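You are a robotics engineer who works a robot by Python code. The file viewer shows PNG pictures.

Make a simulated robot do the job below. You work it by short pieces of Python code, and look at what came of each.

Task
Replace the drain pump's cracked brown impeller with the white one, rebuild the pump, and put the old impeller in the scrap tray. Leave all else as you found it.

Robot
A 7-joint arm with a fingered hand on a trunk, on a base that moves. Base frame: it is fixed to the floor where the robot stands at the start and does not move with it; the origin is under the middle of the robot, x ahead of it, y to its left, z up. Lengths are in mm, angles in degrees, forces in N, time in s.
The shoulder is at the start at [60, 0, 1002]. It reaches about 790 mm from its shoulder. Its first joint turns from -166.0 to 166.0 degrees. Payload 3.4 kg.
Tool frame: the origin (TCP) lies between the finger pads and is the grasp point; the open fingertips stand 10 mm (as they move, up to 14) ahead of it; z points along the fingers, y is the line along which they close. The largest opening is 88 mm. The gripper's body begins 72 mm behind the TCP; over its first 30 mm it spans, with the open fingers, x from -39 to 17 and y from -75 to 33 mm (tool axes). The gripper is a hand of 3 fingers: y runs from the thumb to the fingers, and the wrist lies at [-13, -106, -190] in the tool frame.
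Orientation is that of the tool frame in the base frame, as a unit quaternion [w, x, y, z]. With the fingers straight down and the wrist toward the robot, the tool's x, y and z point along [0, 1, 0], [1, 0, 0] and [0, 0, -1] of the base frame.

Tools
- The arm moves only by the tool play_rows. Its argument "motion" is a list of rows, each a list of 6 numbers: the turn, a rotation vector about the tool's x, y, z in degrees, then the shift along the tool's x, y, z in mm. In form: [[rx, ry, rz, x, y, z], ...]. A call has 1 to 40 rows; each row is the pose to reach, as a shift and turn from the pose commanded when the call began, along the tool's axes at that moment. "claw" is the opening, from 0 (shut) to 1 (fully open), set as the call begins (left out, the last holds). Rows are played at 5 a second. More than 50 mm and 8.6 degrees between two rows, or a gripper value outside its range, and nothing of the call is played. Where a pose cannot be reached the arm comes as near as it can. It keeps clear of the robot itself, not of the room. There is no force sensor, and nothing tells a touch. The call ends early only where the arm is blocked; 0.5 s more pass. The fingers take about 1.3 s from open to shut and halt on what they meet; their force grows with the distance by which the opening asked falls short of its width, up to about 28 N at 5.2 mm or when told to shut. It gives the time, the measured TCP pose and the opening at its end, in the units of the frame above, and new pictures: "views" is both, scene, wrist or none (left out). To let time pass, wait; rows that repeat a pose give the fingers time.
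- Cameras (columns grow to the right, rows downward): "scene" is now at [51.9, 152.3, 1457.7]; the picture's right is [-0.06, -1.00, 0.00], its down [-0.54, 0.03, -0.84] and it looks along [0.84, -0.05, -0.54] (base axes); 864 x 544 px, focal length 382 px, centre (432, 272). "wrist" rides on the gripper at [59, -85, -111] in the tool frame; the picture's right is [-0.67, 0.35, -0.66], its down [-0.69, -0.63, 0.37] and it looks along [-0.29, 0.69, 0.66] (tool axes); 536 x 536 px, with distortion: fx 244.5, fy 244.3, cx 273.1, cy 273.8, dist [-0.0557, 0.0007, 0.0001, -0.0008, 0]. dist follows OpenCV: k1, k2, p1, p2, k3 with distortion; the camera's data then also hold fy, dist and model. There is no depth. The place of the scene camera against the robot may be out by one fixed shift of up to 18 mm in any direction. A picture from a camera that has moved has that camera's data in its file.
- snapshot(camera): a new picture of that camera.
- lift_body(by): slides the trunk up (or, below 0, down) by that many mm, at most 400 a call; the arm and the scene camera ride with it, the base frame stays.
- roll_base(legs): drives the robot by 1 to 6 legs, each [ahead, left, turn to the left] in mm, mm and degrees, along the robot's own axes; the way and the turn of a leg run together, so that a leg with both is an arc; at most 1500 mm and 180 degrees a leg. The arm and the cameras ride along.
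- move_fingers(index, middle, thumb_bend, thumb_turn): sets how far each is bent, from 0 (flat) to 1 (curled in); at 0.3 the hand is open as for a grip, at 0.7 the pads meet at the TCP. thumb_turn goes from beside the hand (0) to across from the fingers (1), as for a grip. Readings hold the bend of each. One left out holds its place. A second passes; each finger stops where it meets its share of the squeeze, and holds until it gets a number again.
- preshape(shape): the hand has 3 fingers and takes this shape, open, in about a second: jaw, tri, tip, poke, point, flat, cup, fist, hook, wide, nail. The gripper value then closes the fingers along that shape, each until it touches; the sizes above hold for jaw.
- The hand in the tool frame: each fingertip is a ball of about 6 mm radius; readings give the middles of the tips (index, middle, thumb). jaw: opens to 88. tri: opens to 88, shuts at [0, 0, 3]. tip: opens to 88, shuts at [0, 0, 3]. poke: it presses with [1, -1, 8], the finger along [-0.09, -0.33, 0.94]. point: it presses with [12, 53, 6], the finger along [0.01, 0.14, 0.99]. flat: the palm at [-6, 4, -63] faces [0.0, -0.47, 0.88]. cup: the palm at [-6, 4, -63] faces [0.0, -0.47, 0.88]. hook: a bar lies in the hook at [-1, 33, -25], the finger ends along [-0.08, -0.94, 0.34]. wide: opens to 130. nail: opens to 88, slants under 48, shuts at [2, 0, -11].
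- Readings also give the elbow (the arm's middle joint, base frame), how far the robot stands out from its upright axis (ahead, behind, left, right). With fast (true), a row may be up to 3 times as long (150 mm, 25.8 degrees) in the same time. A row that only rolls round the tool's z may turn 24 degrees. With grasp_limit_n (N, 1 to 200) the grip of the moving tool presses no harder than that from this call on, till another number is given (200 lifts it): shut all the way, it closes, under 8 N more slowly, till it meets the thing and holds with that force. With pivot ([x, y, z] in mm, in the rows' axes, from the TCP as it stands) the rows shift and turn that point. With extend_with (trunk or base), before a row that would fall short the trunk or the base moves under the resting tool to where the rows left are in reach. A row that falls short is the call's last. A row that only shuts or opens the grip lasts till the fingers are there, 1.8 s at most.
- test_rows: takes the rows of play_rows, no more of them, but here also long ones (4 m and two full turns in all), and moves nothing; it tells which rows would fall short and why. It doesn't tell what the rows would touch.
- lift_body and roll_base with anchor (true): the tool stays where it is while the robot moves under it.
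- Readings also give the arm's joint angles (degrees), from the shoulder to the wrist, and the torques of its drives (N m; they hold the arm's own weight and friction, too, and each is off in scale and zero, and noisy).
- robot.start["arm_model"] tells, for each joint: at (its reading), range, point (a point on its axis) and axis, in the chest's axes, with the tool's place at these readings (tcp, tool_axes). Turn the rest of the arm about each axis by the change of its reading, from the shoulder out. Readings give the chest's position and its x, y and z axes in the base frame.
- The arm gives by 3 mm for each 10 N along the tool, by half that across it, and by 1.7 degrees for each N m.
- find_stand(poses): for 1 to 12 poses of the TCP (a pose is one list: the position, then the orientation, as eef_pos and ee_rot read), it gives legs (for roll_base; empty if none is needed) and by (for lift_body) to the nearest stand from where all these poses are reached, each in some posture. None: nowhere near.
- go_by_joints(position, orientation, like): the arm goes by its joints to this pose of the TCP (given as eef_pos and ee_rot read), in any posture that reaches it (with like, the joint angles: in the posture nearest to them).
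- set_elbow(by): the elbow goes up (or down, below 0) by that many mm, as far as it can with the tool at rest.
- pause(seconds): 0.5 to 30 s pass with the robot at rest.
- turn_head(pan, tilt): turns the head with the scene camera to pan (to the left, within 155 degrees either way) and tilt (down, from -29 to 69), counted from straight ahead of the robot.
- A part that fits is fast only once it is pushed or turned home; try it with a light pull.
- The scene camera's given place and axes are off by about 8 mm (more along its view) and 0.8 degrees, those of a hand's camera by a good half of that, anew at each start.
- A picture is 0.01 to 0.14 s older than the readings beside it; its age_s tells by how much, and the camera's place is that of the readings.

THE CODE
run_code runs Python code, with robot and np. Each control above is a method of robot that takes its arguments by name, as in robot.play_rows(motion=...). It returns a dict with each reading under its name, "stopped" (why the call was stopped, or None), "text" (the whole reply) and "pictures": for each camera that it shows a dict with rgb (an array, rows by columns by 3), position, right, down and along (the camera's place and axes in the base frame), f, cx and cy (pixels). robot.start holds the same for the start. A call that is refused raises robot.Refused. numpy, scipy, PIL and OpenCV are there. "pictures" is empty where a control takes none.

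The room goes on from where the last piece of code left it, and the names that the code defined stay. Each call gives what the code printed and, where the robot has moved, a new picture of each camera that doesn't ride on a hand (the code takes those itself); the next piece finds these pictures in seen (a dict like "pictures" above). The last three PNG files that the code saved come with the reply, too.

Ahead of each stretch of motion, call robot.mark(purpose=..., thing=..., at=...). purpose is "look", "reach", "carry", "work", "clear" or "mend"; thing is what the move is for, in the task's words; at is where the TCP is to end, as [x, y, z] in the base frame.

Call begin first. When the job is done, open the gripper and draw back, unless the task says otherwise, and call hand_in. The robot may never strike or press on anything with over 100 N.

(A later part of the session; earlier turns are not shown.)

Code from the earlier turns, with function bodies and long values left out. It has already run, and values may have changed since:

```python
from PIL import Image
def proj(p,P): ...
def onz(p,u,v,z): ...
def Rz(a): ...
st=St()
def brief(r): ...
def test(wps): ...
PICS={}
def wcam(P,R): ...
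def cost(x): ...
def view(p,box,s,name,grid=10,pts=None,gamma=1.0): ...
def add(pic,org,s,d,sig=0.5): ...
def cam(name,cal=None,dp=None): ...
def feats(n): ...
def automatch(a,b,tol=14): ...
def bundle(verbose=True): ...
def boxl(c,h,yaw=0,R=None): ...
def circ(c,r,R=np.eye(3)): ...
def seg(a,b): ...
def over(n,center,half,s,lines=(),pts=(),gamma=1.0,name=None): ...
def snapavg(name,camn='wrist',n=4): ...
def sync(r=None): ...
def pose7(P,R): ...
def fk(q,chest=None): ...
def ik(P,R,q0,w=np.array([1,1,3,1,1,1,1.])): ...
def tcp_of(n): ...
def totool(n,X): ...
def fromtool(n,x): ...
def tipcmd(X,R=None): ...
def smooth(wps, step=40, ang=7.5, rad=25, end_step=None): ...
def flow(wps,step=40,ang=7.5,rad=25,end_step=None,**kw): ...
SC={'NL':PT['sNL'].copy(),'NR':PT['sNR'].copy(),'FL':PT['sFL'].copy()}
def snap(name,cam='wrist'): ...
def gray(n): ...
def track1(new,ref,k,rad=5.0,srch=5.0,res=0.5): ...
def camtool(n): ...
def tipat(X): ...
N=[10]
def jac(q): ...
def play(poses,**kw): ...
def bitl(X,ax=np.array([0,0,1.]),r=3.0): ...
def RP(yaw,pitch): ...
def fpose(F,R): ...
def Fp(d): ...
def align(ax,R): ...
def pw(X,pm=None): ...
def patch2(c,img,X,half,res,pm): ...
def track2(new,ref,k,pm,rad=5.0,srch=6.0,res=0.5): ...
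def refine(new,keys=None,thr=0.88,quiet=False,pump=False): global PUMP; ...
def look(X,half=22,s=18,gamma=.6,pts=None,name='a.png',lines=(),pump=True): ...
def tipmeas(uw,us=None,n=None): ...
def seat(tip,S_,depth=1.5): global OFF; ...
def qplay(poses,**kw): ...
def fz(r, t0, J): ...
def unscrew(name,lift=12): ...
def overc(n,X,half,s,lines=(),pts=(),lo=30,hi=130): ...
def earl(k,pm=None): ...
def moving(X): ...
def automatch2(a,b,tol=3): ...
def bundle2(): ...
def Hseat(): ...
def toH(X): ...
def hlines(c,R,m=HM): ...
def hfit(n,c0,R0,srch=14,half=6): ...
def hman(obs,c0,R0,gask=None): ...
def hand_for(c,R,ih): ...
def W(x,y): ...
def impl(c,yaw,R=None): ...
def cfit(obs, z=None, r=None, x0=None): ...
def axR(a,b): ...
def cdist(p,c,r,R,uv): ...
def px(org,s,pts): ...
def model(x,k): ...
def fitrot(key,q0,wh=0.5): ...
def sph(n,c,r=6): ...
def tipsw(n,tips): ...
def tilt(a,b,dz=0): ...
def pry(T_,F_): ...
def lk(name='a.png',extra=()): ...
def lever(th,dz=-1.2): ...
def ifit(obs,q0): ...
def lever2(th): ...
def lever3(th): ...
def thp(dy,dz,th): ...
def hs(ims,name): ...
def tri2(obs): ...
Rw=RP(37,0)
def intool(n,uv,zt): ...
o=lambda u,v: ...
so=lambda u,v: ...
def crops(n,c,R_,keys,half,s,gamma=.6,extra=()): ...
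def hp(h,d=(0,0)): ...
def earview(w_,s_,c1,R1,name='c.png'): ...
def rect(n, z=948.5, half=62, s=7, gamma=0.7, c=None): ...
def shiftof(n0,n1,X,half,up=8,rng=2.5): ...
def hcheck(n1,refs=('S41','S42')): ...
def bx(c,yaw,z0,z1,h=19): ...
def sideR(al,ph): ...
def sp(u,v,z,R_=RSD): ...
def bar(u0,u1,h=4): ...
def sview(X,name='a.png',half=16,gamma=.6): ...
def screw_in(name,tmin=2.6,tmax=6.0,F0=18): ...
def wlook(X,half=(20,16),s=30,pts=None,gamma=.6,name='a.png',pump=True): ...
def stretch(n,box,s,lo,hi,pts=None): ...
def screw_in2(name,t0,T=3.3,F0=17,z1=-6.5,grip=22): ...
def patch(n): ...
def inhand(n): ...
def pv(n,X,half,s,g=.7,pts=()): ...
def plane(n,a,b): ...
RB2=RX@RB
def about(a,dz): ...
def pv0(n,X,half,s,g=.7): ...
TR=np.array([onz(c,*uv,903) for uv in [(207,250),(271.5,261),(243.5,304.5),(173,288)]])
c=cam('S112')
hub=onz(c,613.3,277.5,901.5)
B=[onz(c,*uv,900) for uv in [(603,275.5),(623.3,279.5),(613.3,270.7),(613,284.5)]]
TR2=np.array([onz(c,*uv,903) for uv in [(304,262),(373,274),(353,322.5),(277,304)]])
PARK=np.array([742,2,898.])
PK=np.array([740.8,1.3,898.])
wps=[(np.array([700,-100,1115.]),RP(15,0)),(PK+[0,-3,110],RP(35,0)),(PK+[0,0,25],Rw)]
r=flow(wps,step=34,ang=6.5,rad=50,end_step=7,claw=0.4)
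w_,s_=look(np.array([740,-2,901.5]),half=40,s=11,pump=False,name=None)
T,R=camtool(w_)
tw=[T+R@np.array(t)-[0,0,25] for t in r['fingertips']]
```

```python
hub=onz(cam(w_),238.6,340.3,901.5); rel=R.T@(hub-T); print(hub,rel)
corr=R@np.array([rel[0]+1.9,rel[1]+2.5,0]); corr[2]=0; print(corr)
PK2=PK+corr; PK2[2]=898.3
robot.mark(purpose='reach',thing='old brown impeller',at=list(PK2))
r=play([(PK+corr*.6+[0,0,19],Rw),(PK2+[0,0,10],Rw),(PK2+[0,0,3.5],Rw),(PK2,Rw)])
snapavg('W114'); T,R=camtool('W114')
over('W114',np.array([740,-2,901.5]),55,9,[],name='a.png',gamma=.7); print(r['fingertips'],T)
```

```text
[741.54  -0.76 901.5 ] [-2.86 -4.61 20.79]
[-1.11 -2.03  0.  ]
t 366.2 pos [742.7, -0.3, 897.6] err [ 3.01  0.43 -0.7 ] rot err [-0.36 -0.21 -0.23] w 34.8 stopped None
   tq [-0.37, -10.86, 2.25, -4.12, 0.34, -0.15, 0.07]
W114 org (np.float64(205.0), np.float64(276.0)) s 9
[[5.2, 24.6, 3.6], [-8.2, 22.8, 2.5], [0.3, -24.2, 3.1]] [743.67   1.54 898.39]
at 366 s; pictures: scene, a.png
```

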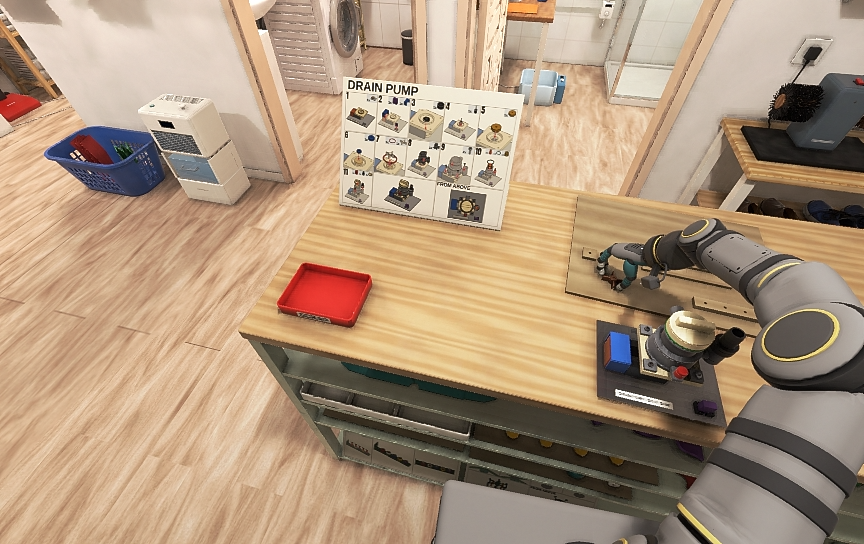

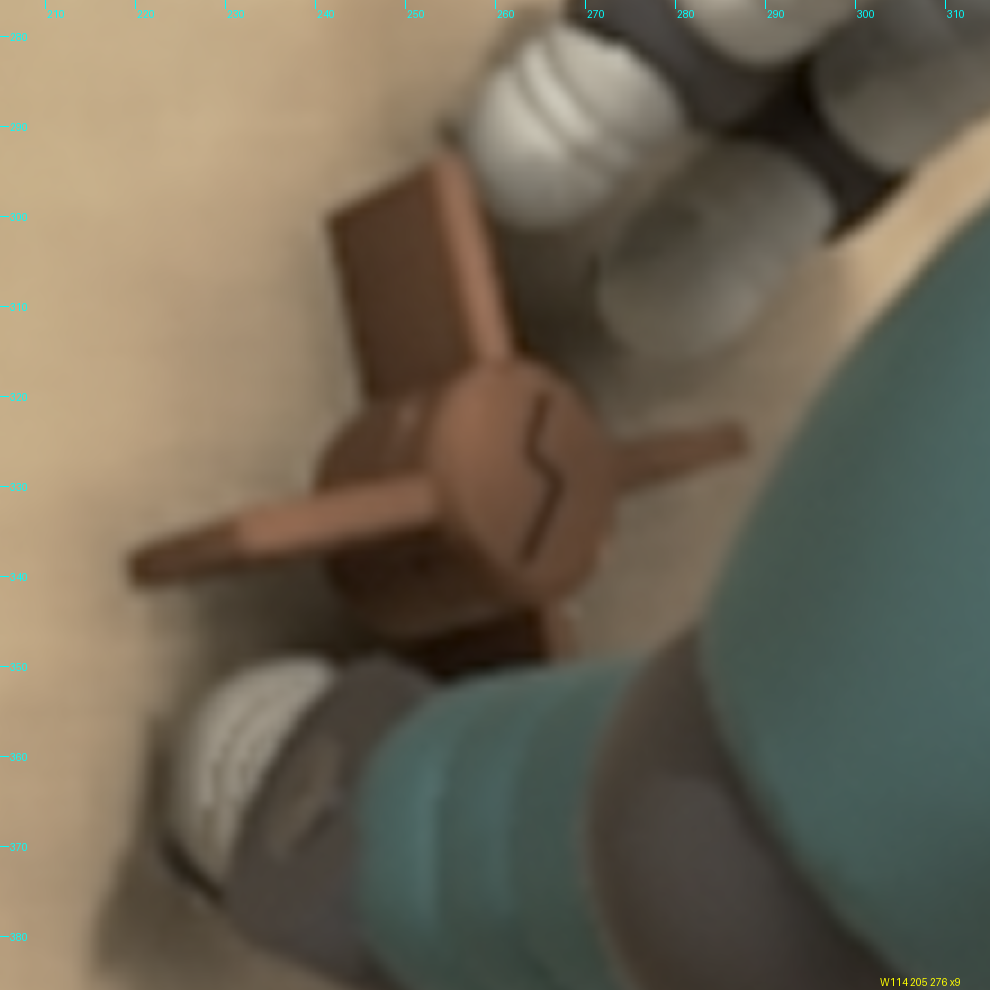

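```python
r=play([(PK2,Rw)],claw=0,grasp_limit_n=4); print(r['fingertips'],r['width'])
snapavg('W115',n=2)
robot.mark(purpose='carry',thing='old brown impeller to the scrap tray',at=[600,577,896])
if r['width']>8:
    r=play([(PK2+[0,0,z],Rw) for z in (4,12,24)]); print(r['fingertips'],r['width'])
snapavg('W116',n=2)
hs([np.array(view(cam(n),(200,270,320,390),8,None,gamma=.7)) for n in ('W115','W116')],'a.png')
```

```text
t 367.1 pos [742.6, -0.4, 897.8] err [ 2.91  0.33 -0.5 ] rot err [-0.36 -0.21 -0.23] w 15.3 stopped None
   tq [-0.18, -10.94, 2.21, -3.55, 0.35, -0.06, 0.12]
[[4.9, 12.5, 4.2], [-9.2, 14.9, 3.8], [-0.3, -15.4, 3.3]] 15.3
t 368.3 pos [741.9, 0.5, 921.9] err [ 2.21  1.23 -0.4 ] rot err [-0.36 -0.21 -0.23] w 13.7 stopped None
   tq [-0.09, -11.7, 2.41, -4.19, 0.41, -0.07, 0.15]
[[4.5, 12.3, 4.0], [-9.0, 13.5, 3.8], [0.0, -13.8, 3.1]] 13.7
at 368 s; pictures: scene, a.png
```

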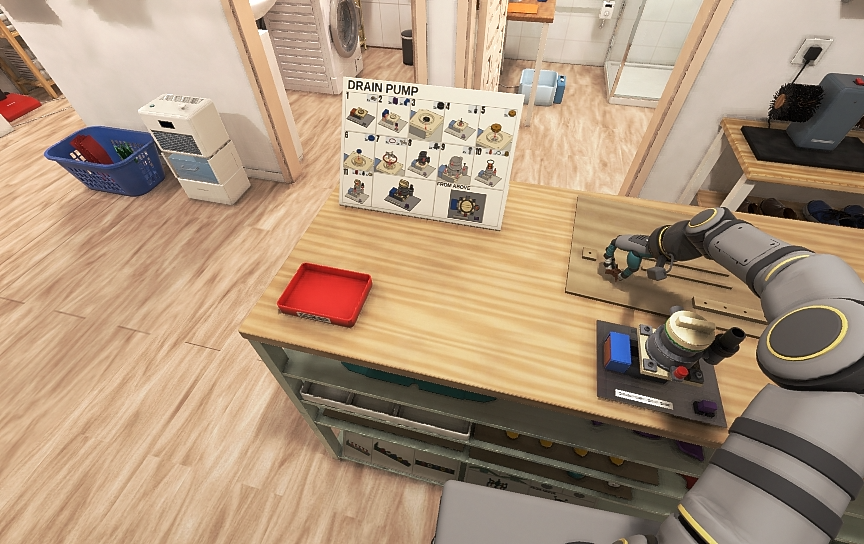

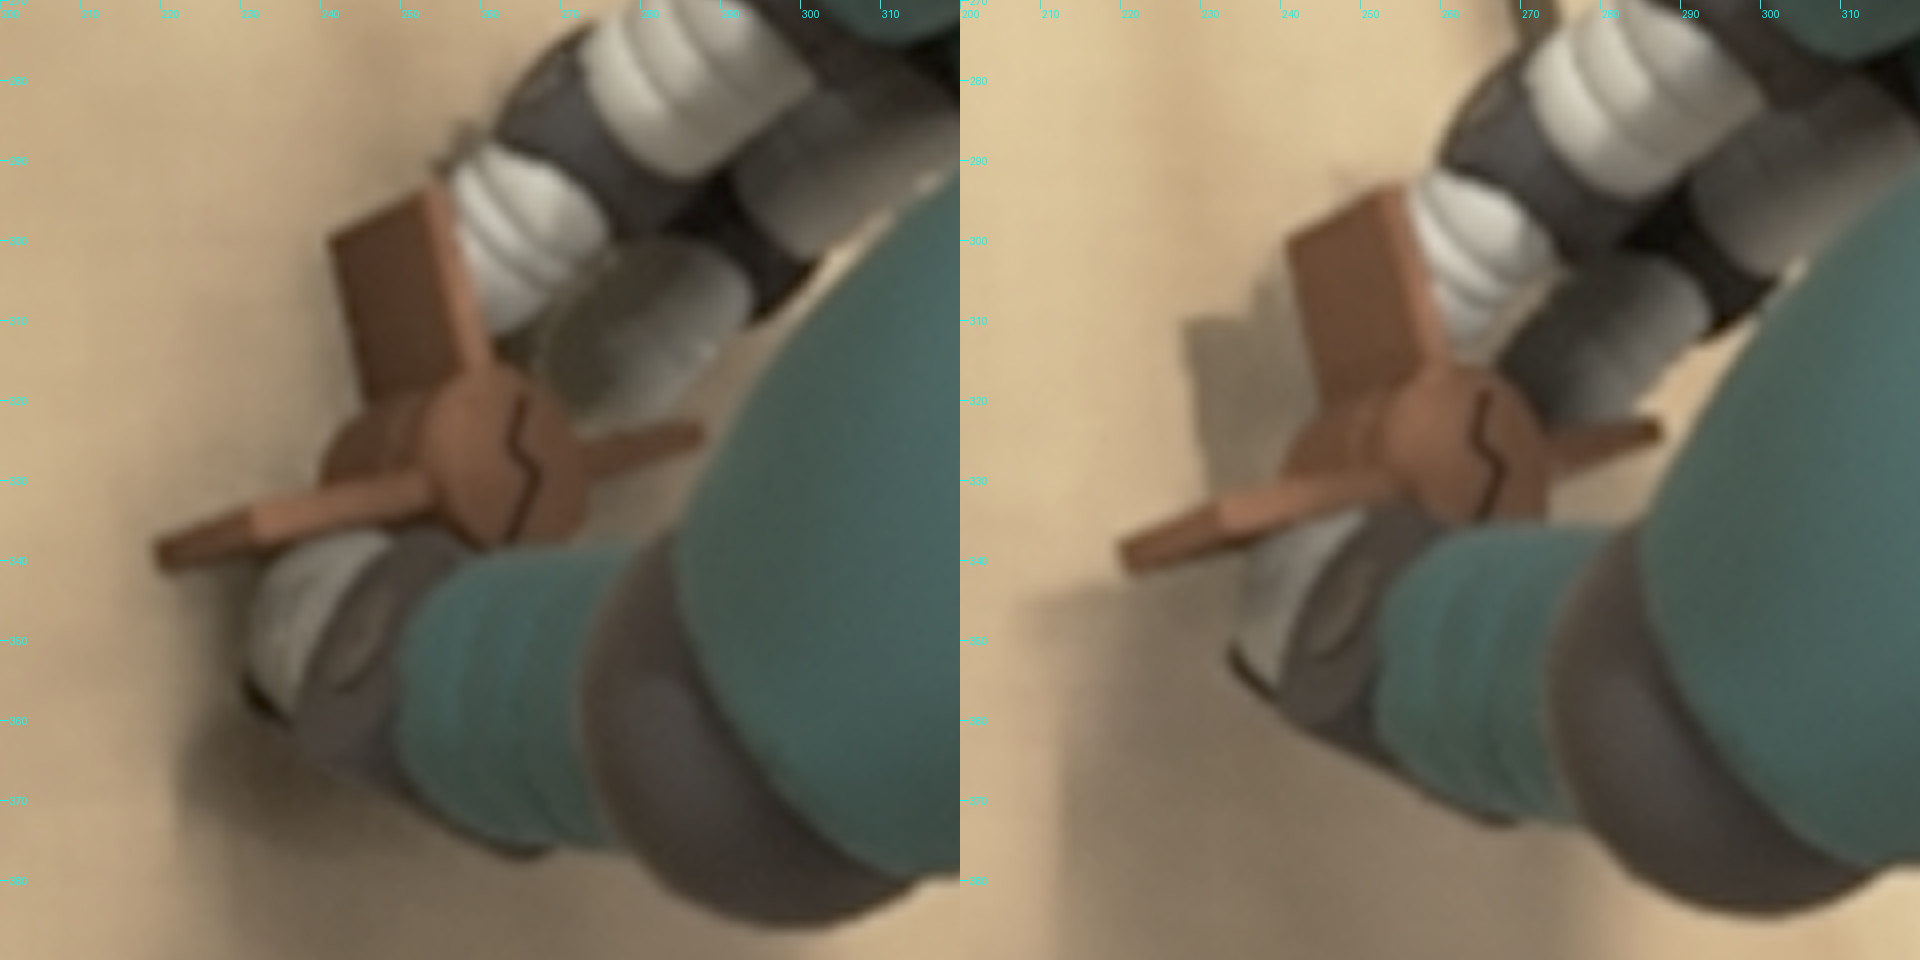

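```python
RT=RP(50,0); TC=np.array([598.,577.,897.])
wps=[(PK2+[-4,14,90],Rw),(np.array([660,300,1005.]),RP(43,0)),(TC+[2,-8,85],RT),(TC+[0,0,18],RT)]
r=flow(wps,step=38,ang=6.5,rad=60,end_step=7)
print(r['fingertips'],r['width'])
snapavg('W117',n=2); snapavg('S117','scene'); refine('S117',quiet=True)
hs([np.array(view(cam('W117'),(60,150,420,510),2.7,None,grid=20,gamma=.8)),np.array(view(cam('S117'),(260,215,390,345),7.5,None,grid=10,gamma=.8))],'a.png')
```

```text
t 374.0 pos [600.1, 577.9, 911.4] err [ 2.1  0.9 -3.6] rot err [-0.04 -0.11  0.01] w 15.2 stopped None
   tq [0.49, -12.92, 0.68, -4.48, 0.08, -0.48, 0.04]
[[4.5, 9.9, 2.6], [-9.0, 13.5, 3.8], [0.5, -14.4, 1.5]] 15.2
S117 n 14 med err 0.31
at 374 s; pictures: scene, a.png
```

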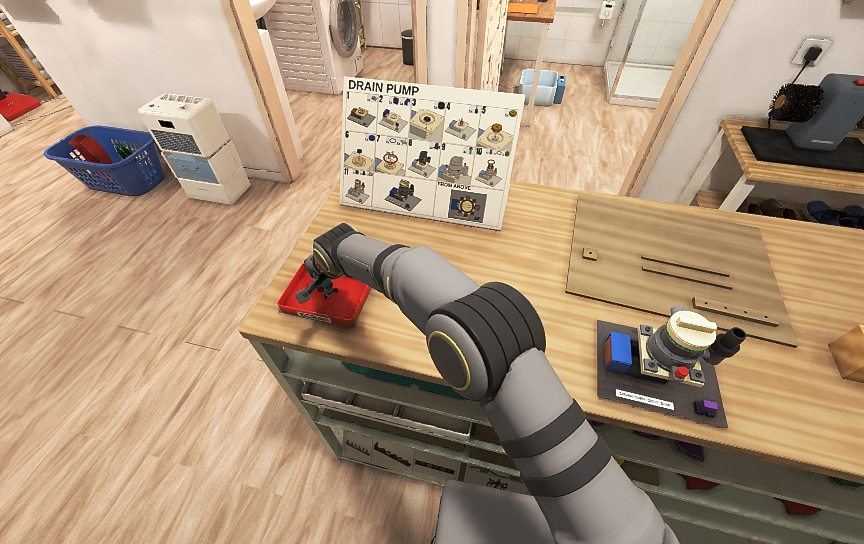

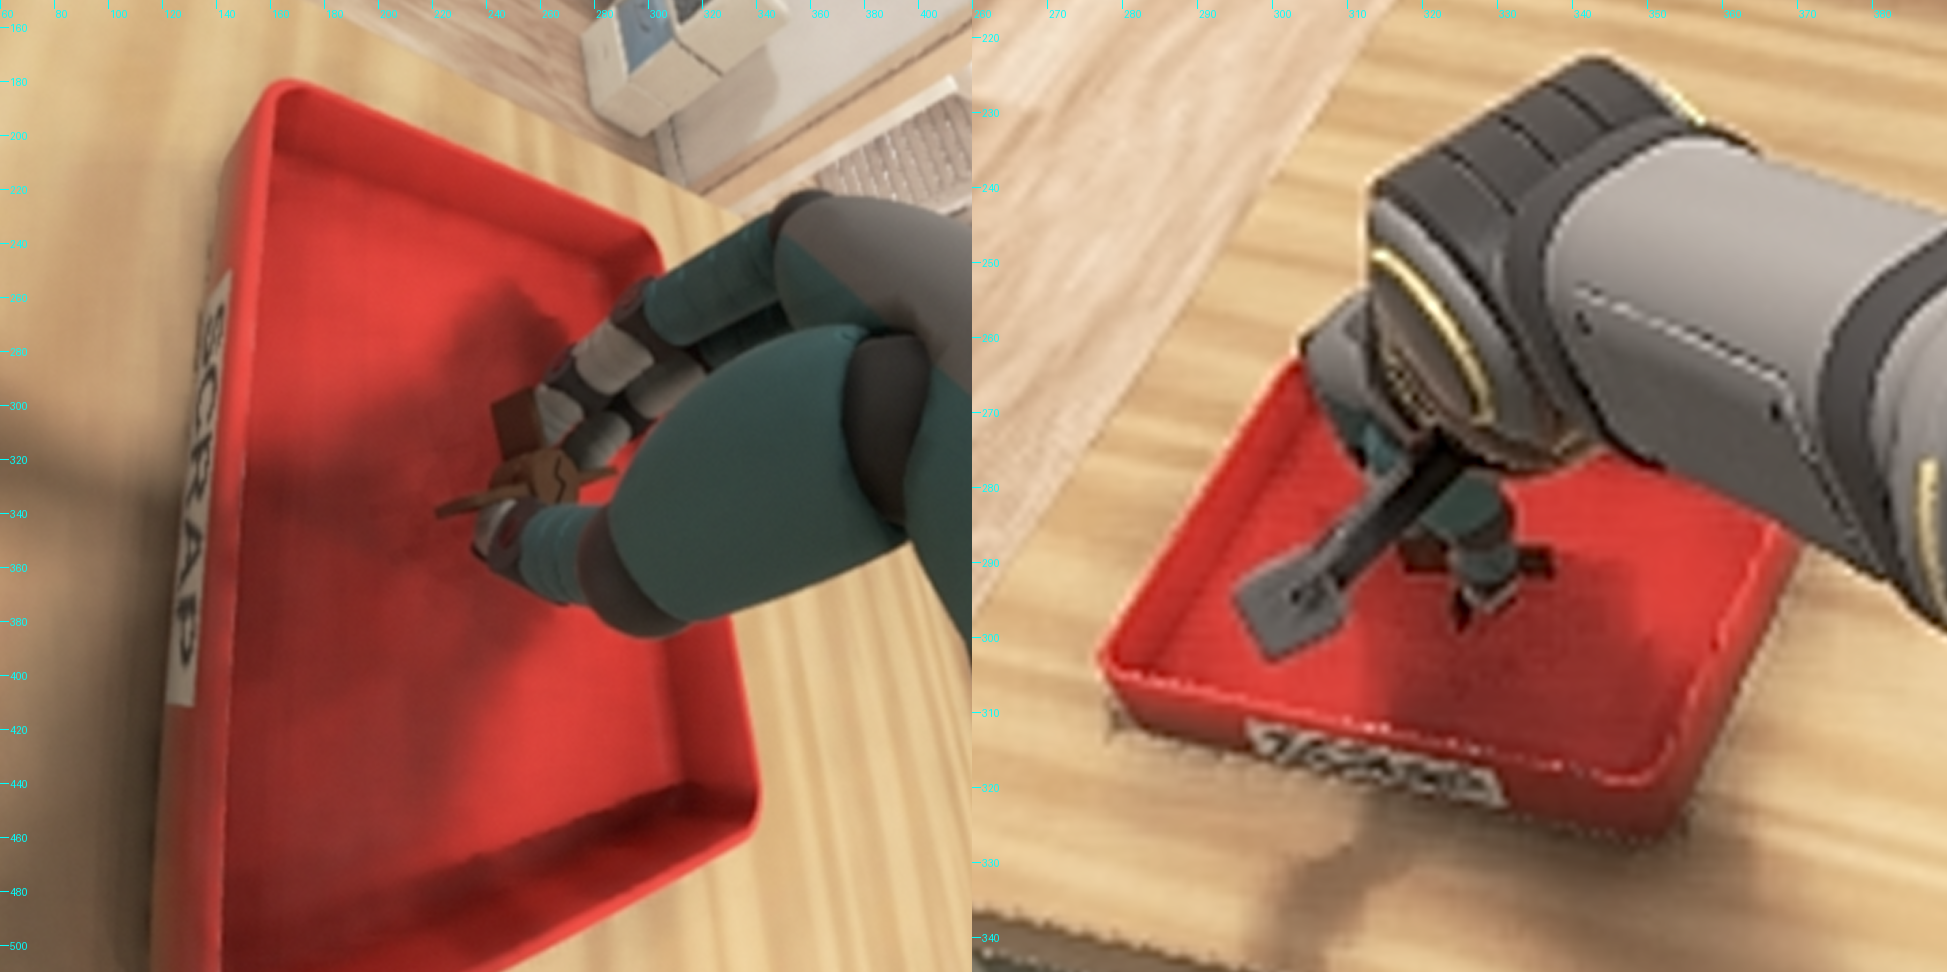

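```python
f1=tri2([('W117',(313,440)),('S112',(366.3,281.5))]); f2=tri2([('W117',(290,252)),('S112',(305,268.5))])
T,R=camtool('W117'); print(T)
zf=float(np.clip((f1[2]+f2[2])/2,885,889)); dz=T[2]-(zf+11.2); print(zf,dz)
t0=np.array(st.last['joint torques']); J=jac(st.last['joint angles']); p0=st.p.copy()
r=play([(p0-[0,0,dz*a],RT) for a in (.45,.8,1)]); print('F',fz(r,t0,J))
snapavg('W118',n=2)
hs([np.array(view(cam(n),(190,260,330,400),7,None,gamma=.7)) for n in ('W117','W118')],'a.png')
```

```text
[557.68 466.76 985.01] [ 2.45 -0.69  0.35  7.57]
[644.55 636.27 907.64] [-0.11 -0.81  2.09  0.28]
[600.19 578.74 910.84]
889.0 10.639472569494728
t 374.9 pos [601.0, 580.1, 901.4] err [ 3.    3.1  -2.96] rot err [-0.04 -0.11  0.01] w 14.8 stopped None
   tq [-0.26, -12.04, 0.38, -4.95, 0.07, -0.48, 0.13]
F 0.2333527183525944
at 375 s; pictures: scene, a.png
```

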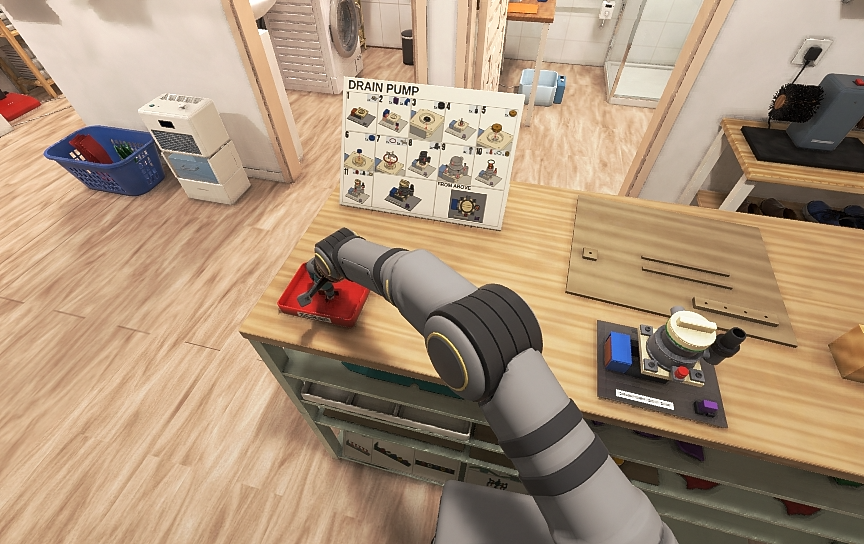

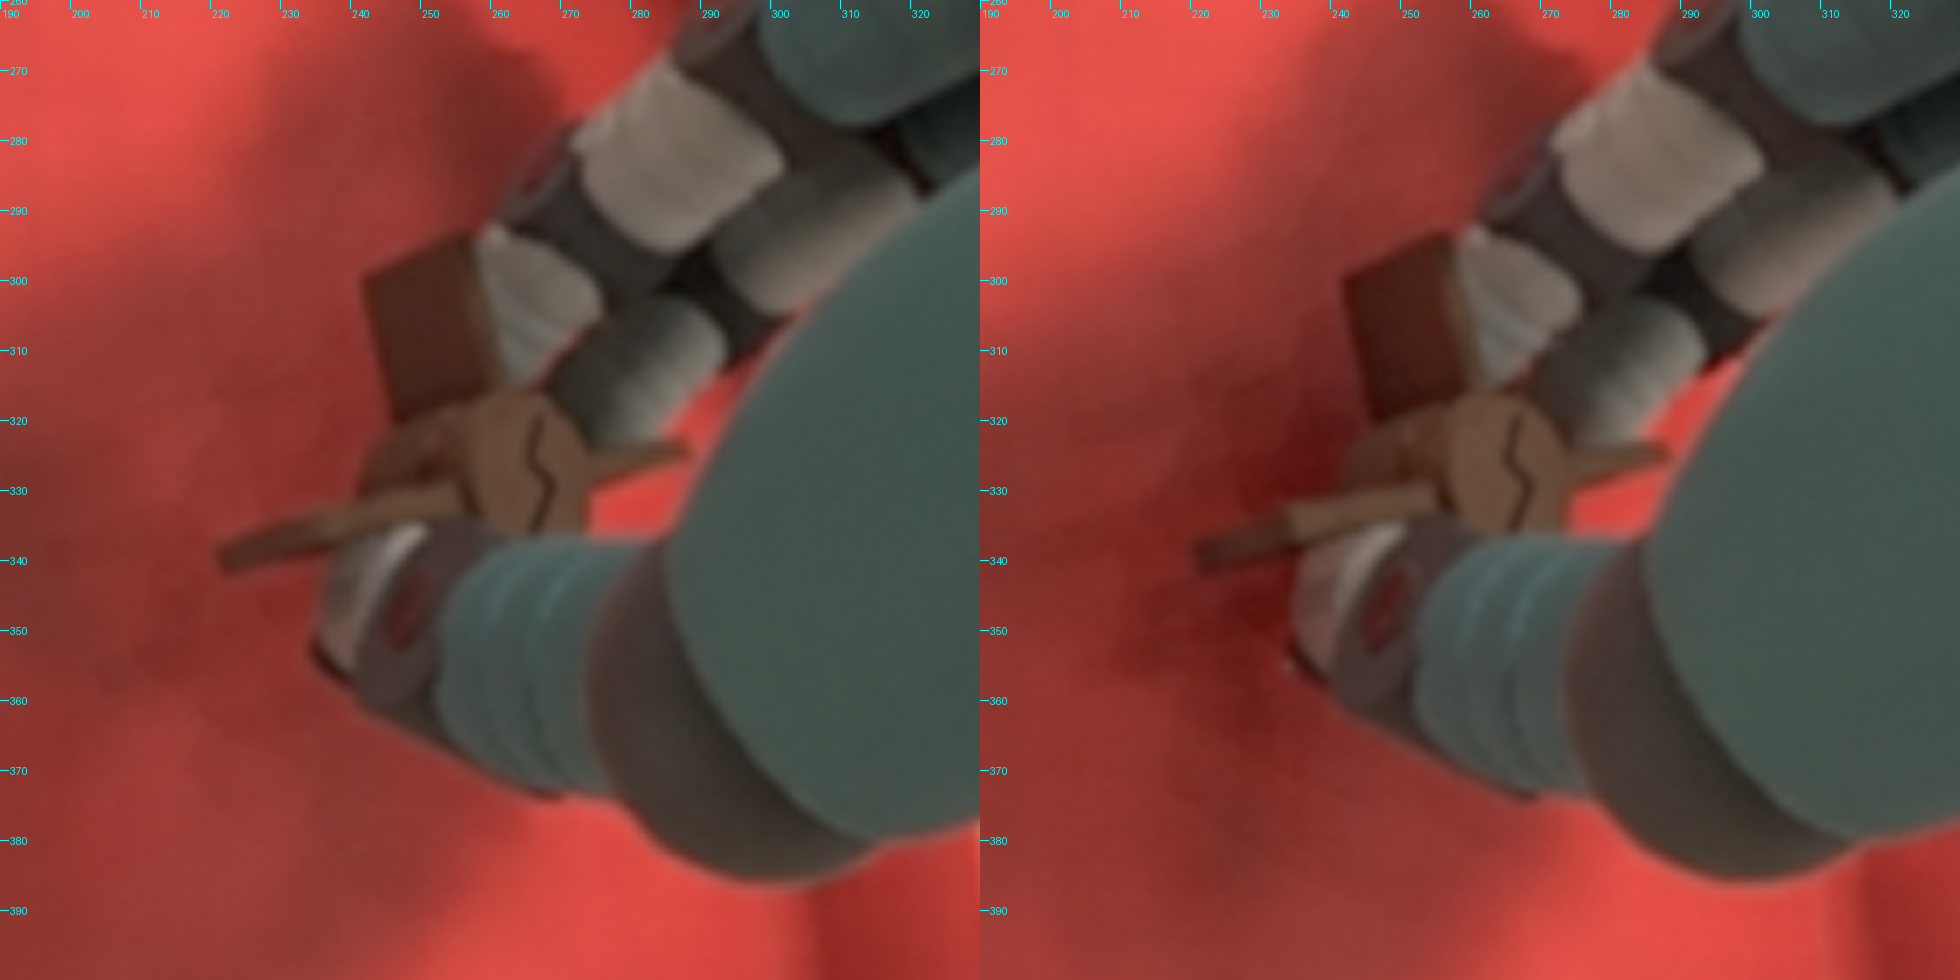

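```python
p0=st.p.copy()
r=play([(p0-[0,0,2.5],RT),(p0-[0,0,4.3],RT)]); print('F',fz(r,t0,J),r['fingertips'])
snapavg('W119',n=2)
hs([np.array(view(cam(n),(190,260,330,400),7,None,gamma=.7)) for n in ('W118','W119')],'a.png')
```

```text
t 375.6 pos [602.0, 578.6, 897.1] err [ 4.    1.6  -2.96] rot err [-0.04 -0.11  0.01] w 14.8 stopped None
   tq [0.34, -12.25, 0.59, -4.57, 0.09, -0.47, 0.06]
F 0.4515019607081443 [[4.5, 9.9, 2.6], [-9.0, 13.2, 2.6], [0.0, -14.2, 3.1]]
at 376 s; pictures: scene, a.png
```

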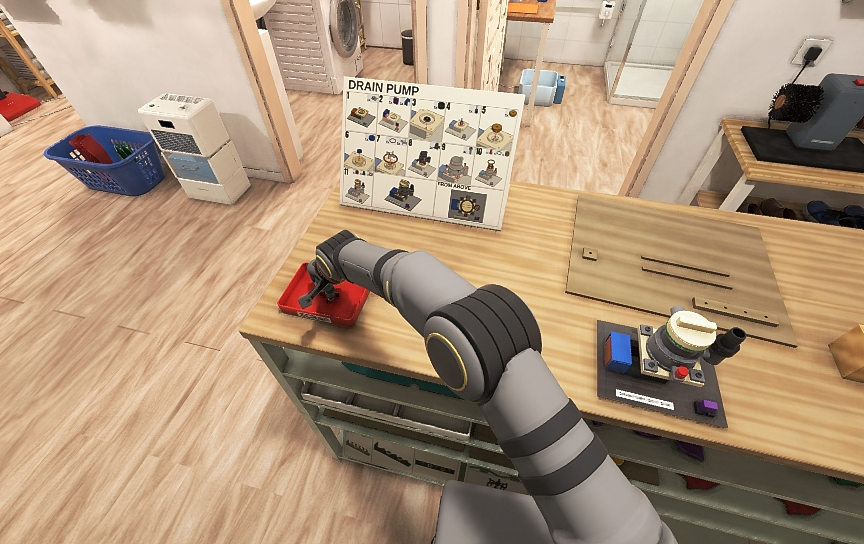

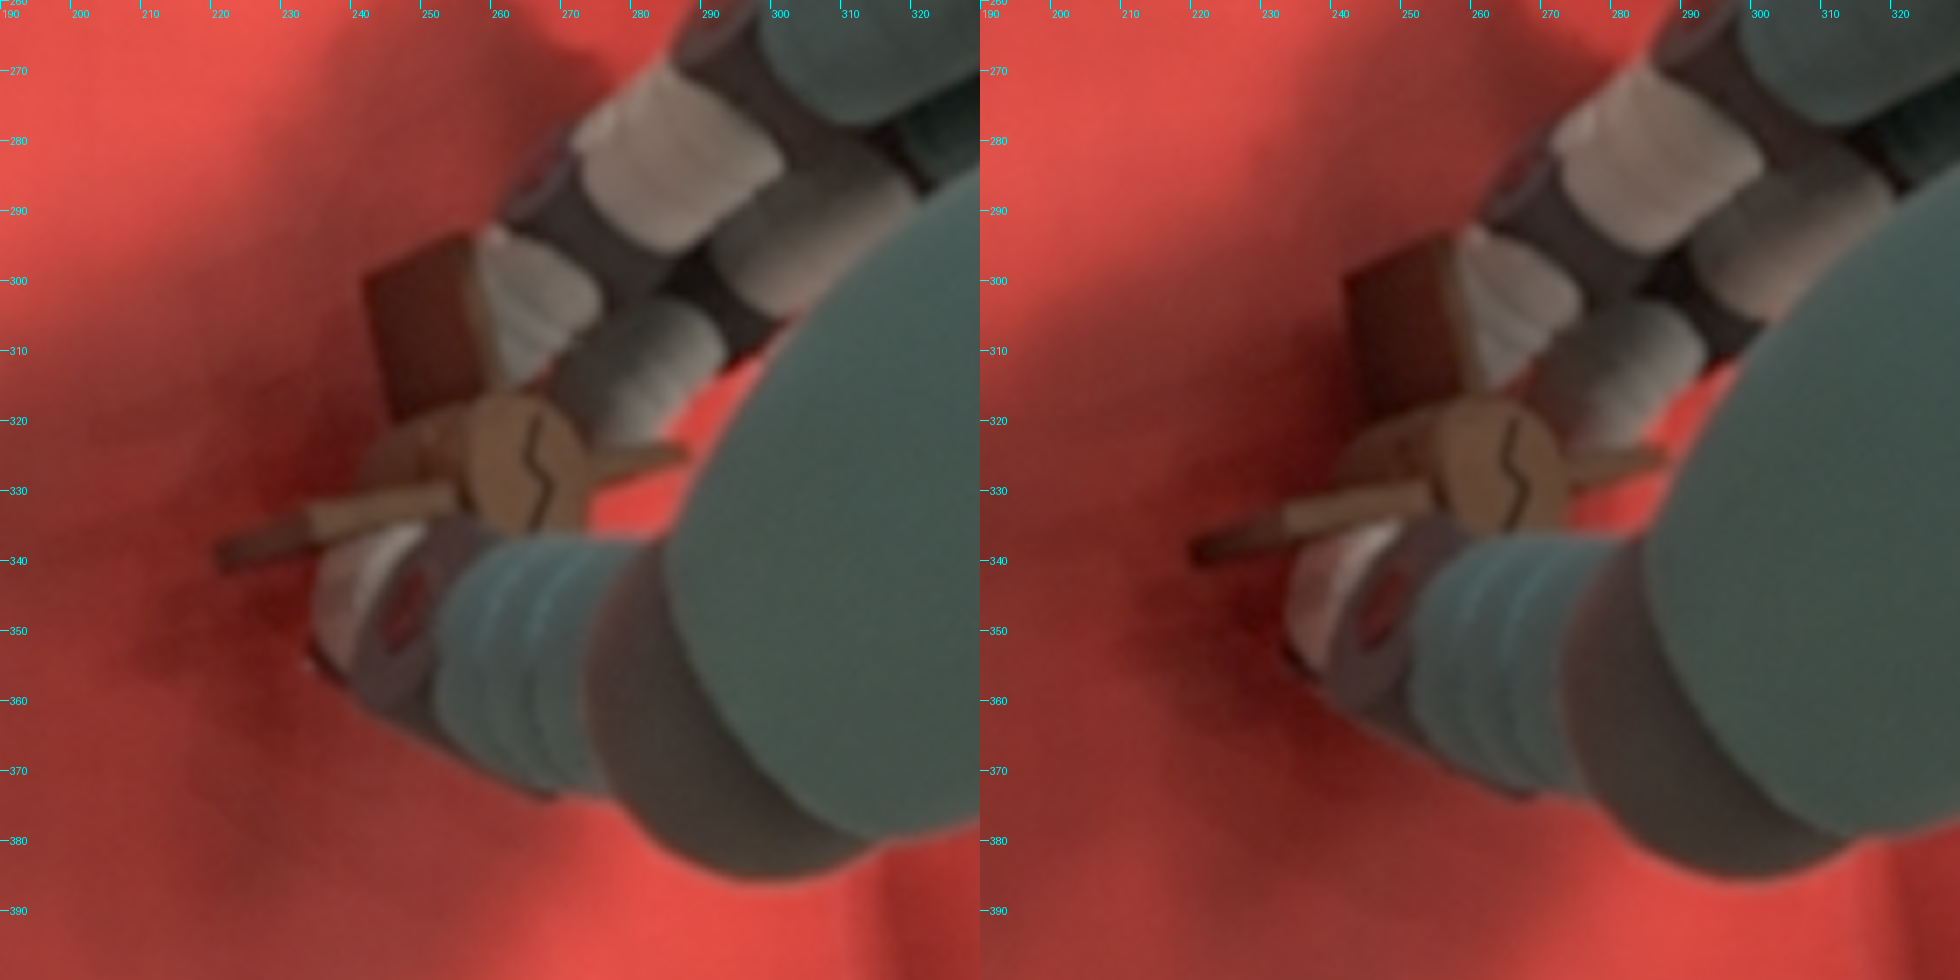

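```python
p0=st.p.copy(); END=np.array([545,400,1040.])
robot.mark(purpose='clear',thing='old brown impeller',at=list(END))
r=play([(p0,RT),(p0+[0,0,1],RT),(p0+[0,0,5],RT),(p0+[0,0,16],RT),(p0+[0,0,34],RT)],claw=0.5,grasp_limit_n=200)
r=flow([(p0+[-6,-14,95],RP(48,0)),(END,RP(36,0))],step=34,ang=6.5,rad=45,end_step=10,claw=1.0)
print(r['text'])
snapavg('S120','scene',n=8); refine('S120',quiet=True,pump=True); snapavg('W120',n=2)
a=np.array(view(cam('S120'),(260,240,390,340),7.5,None,grid=0,gamma=.8)); b=np.array(view(cam('S120'),(585,295,760,430),5.55,None,grid=0,gamma=.8))
hs([a,b],'a.png')
Image.fromarray(np.asarray(PICS['S120']['rgb']).clip(0,255).astype('uint8')).resize((1728,1088),Image.BICUBIC).save('s.png')
```

```text
t 378.5 pos [600.7, 578.7, 928.6] err [ 2.7   1.7  -5.46] rot err [-0.04 -0.11  0.01] w 41.7 stopped None
   tq [0.18, -12.54, 0.53, -4.96, 0.13, -0.36, 0.06]
t 380.7 pos [547.5, 401.9, 1036.6] err [ 2.5  1.9 -3.4] rot err [-0.41 -0.3   0.1 ] w 81.5 stopped None
   tq [0.24, -7.04, -0.1, -4.43, 0.15, -0.33, 0.05]
clock: 380.7
eef_pos: [547.5, 401.9, 1036.6]
ee_rot: [0.004, 0.453, 0.891, -0.002]
width: 81.5
shape: jaw
bend: [0.31, 0.3, 0.35, 0.97]
fingertips: [[5.1, 47.2, 2.8], [-8.9, 50.1, 2.3], [0.0, -49.7, 0.6]]
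joint angles: [-33.6, 11.0, 6.1, 109.0, -8.6, 23.4, 9.7]
joint torques: [0.24, -7.04, -0.1, -4.43, 0.15, -0.33, 0.05]
elbow: [252.5, 144.0, 1349.8]
joints allow a turn about the tool's z of: [0.0, 0.0]
trunk travel left (down, up): [-576.0, 14.0]
robot x, y, heading: [122.8, 94.6, 0.0]
stands out: [486.0, 250.0, 347.0, 264.0]
chest position: [121.7, 96.5, 1102.4]
chest axes: [[1.0, 0.0017, 0.0004], [-0.0017, 1.0, -0.0009], [-0.0004, 0.0009, 1.0]]
head pan, tilt: [9.9, 50.1]
S120 too few []
at 385 s; pictures: scene, a.png, s.png
```

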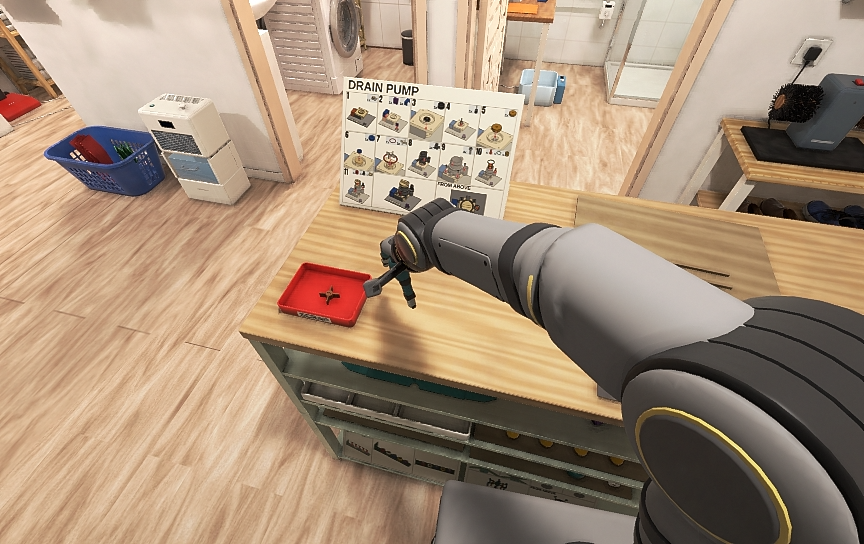

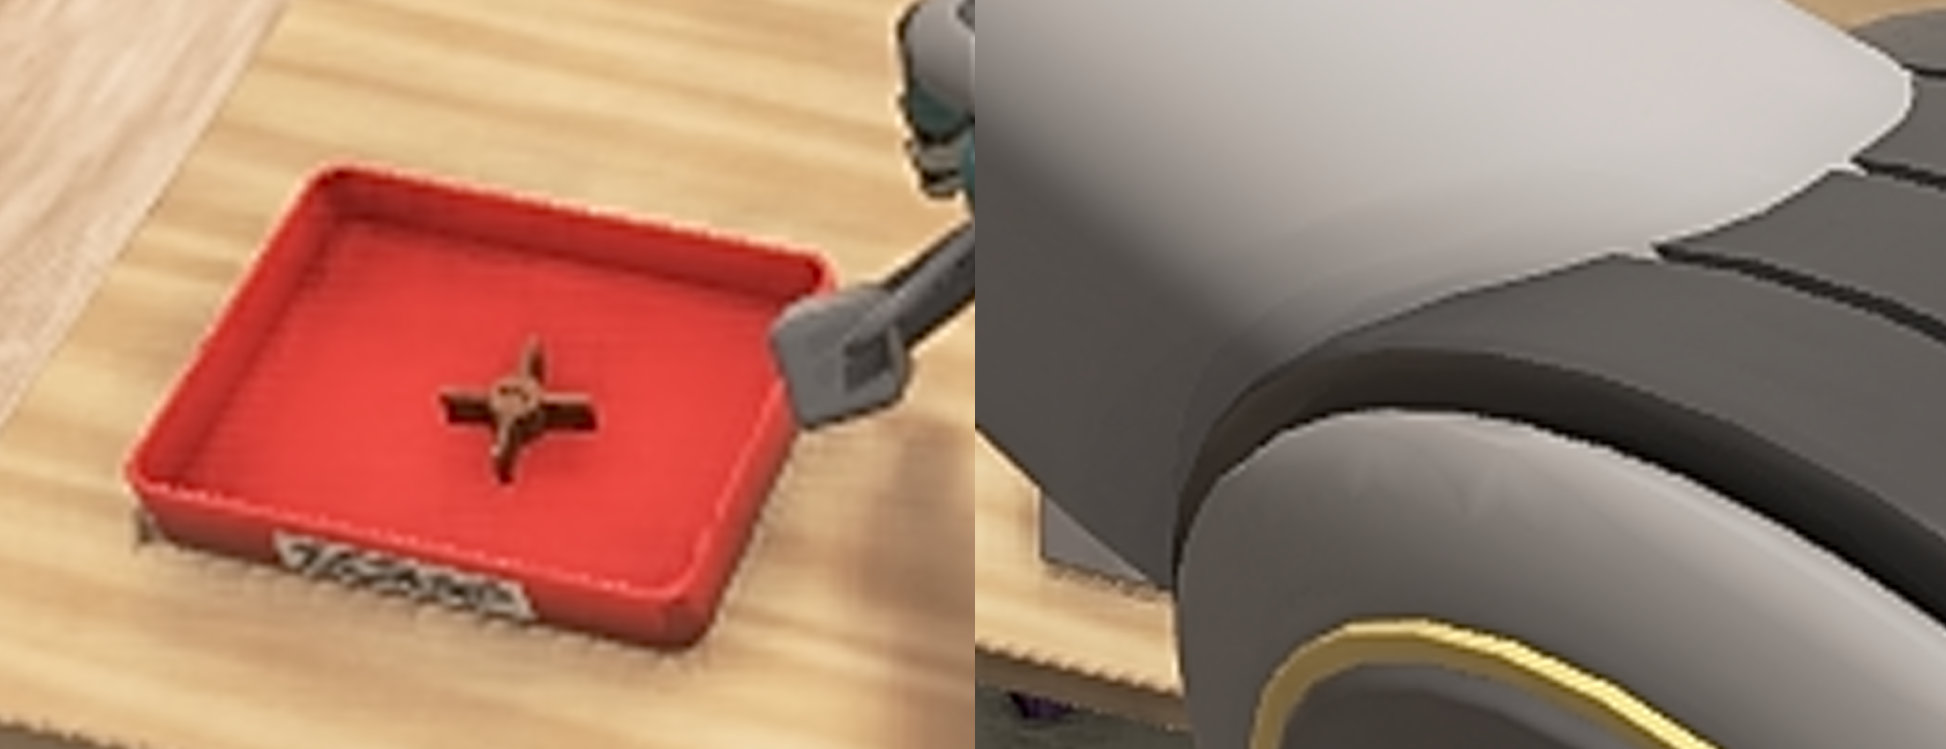

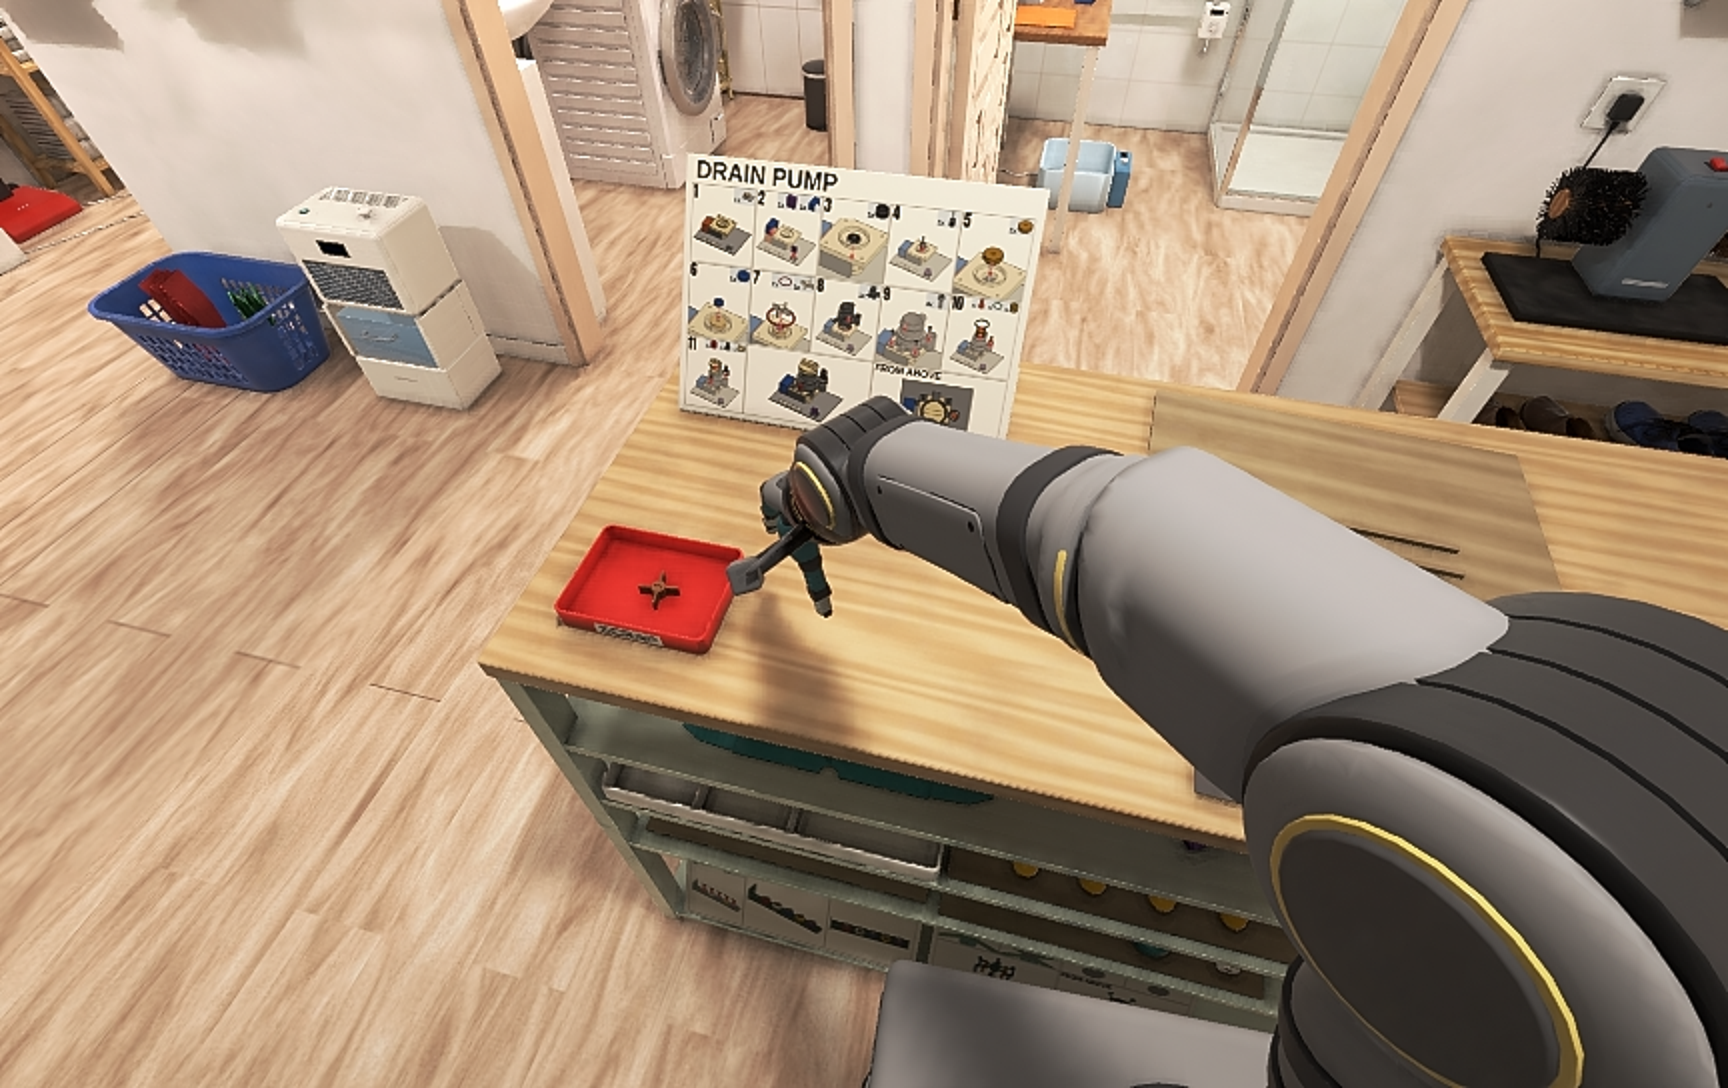

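```python
snapavg('S121','scene',n=6)
a=[np.array(view(cam(n),(305,275,355,315),9,None,grid=0,gamma=.8)) for n in ('S120','S121')]
hs(a,'b.png')
hs([pv0(n,[540,-50,950],(72,66),4.5,g=.75) for n in ('S2','S112','S117')],'a.png')
ims=[]
for n in ('W103','W107','W108','W110'):
    uv=proj(cam(n),pw(SC['FR'])); print(n,uv)
r=robot.snapshot(camera='wrist'); print(r.get('clock'), r['text'][:400])
```

```text
W103 [147.09 362.57]
W107 [-1486.88   308.03]
W108 [-175294.62   -2113.88]
W110 [150.45 253.33]
None taken
at 390 s; pictures: b.png, a.png
```

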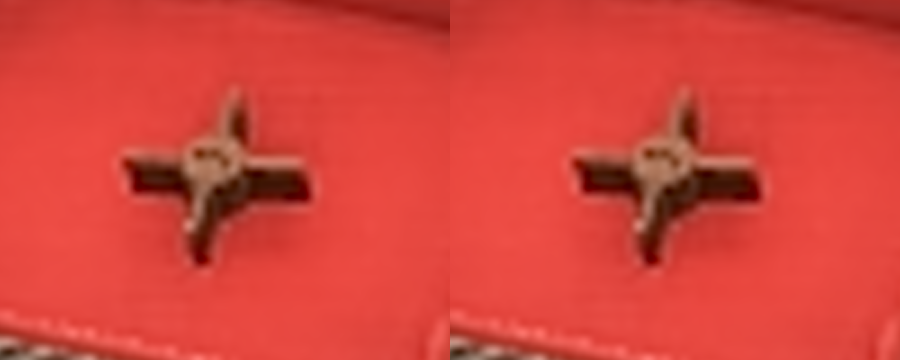

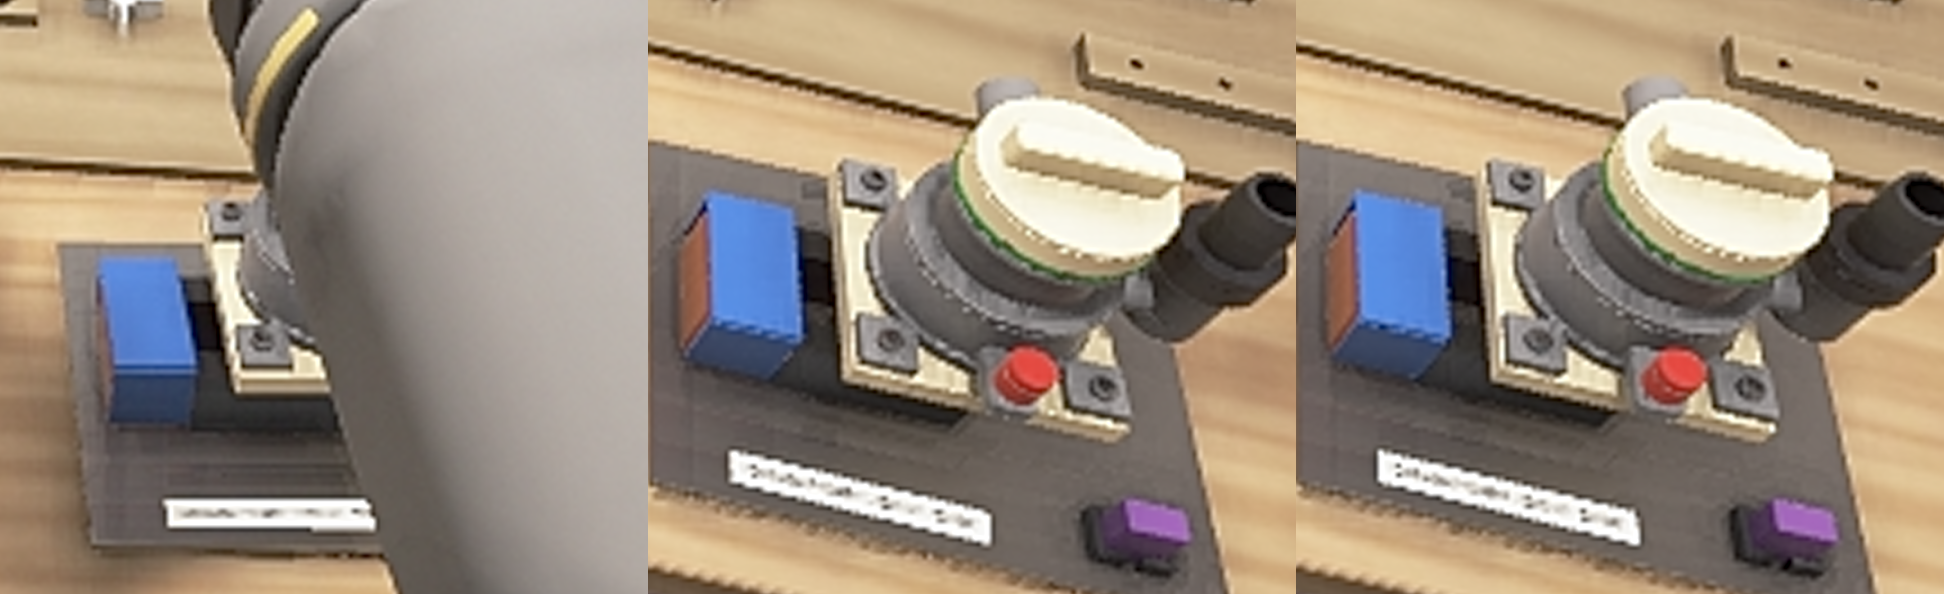

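```python
snapavg('S122','scene',n=6); snapavg('W122',n=4)
def df(a,b,k=6):
    A,B=[np.asarray(PICS[n]['rgb'],float) for n in (a,b)]; B=B*A.mean()/B.mean(); return np.clip(np.abs(A-B).mean(2)*k,0,255).astype('uint8')
d1=df('S120','S122'); d2=df('W120','W122')
Image.fromarray(np.hstack([d1[:536],d2])).save('a.png')
print(PICS['W120']['position'],PICS['W122']['position'])
```

```text
[ 442.2  400.6 1145.5] [ 442.2  400.6 1145.5]
at 396 s; pictures: a.png
```

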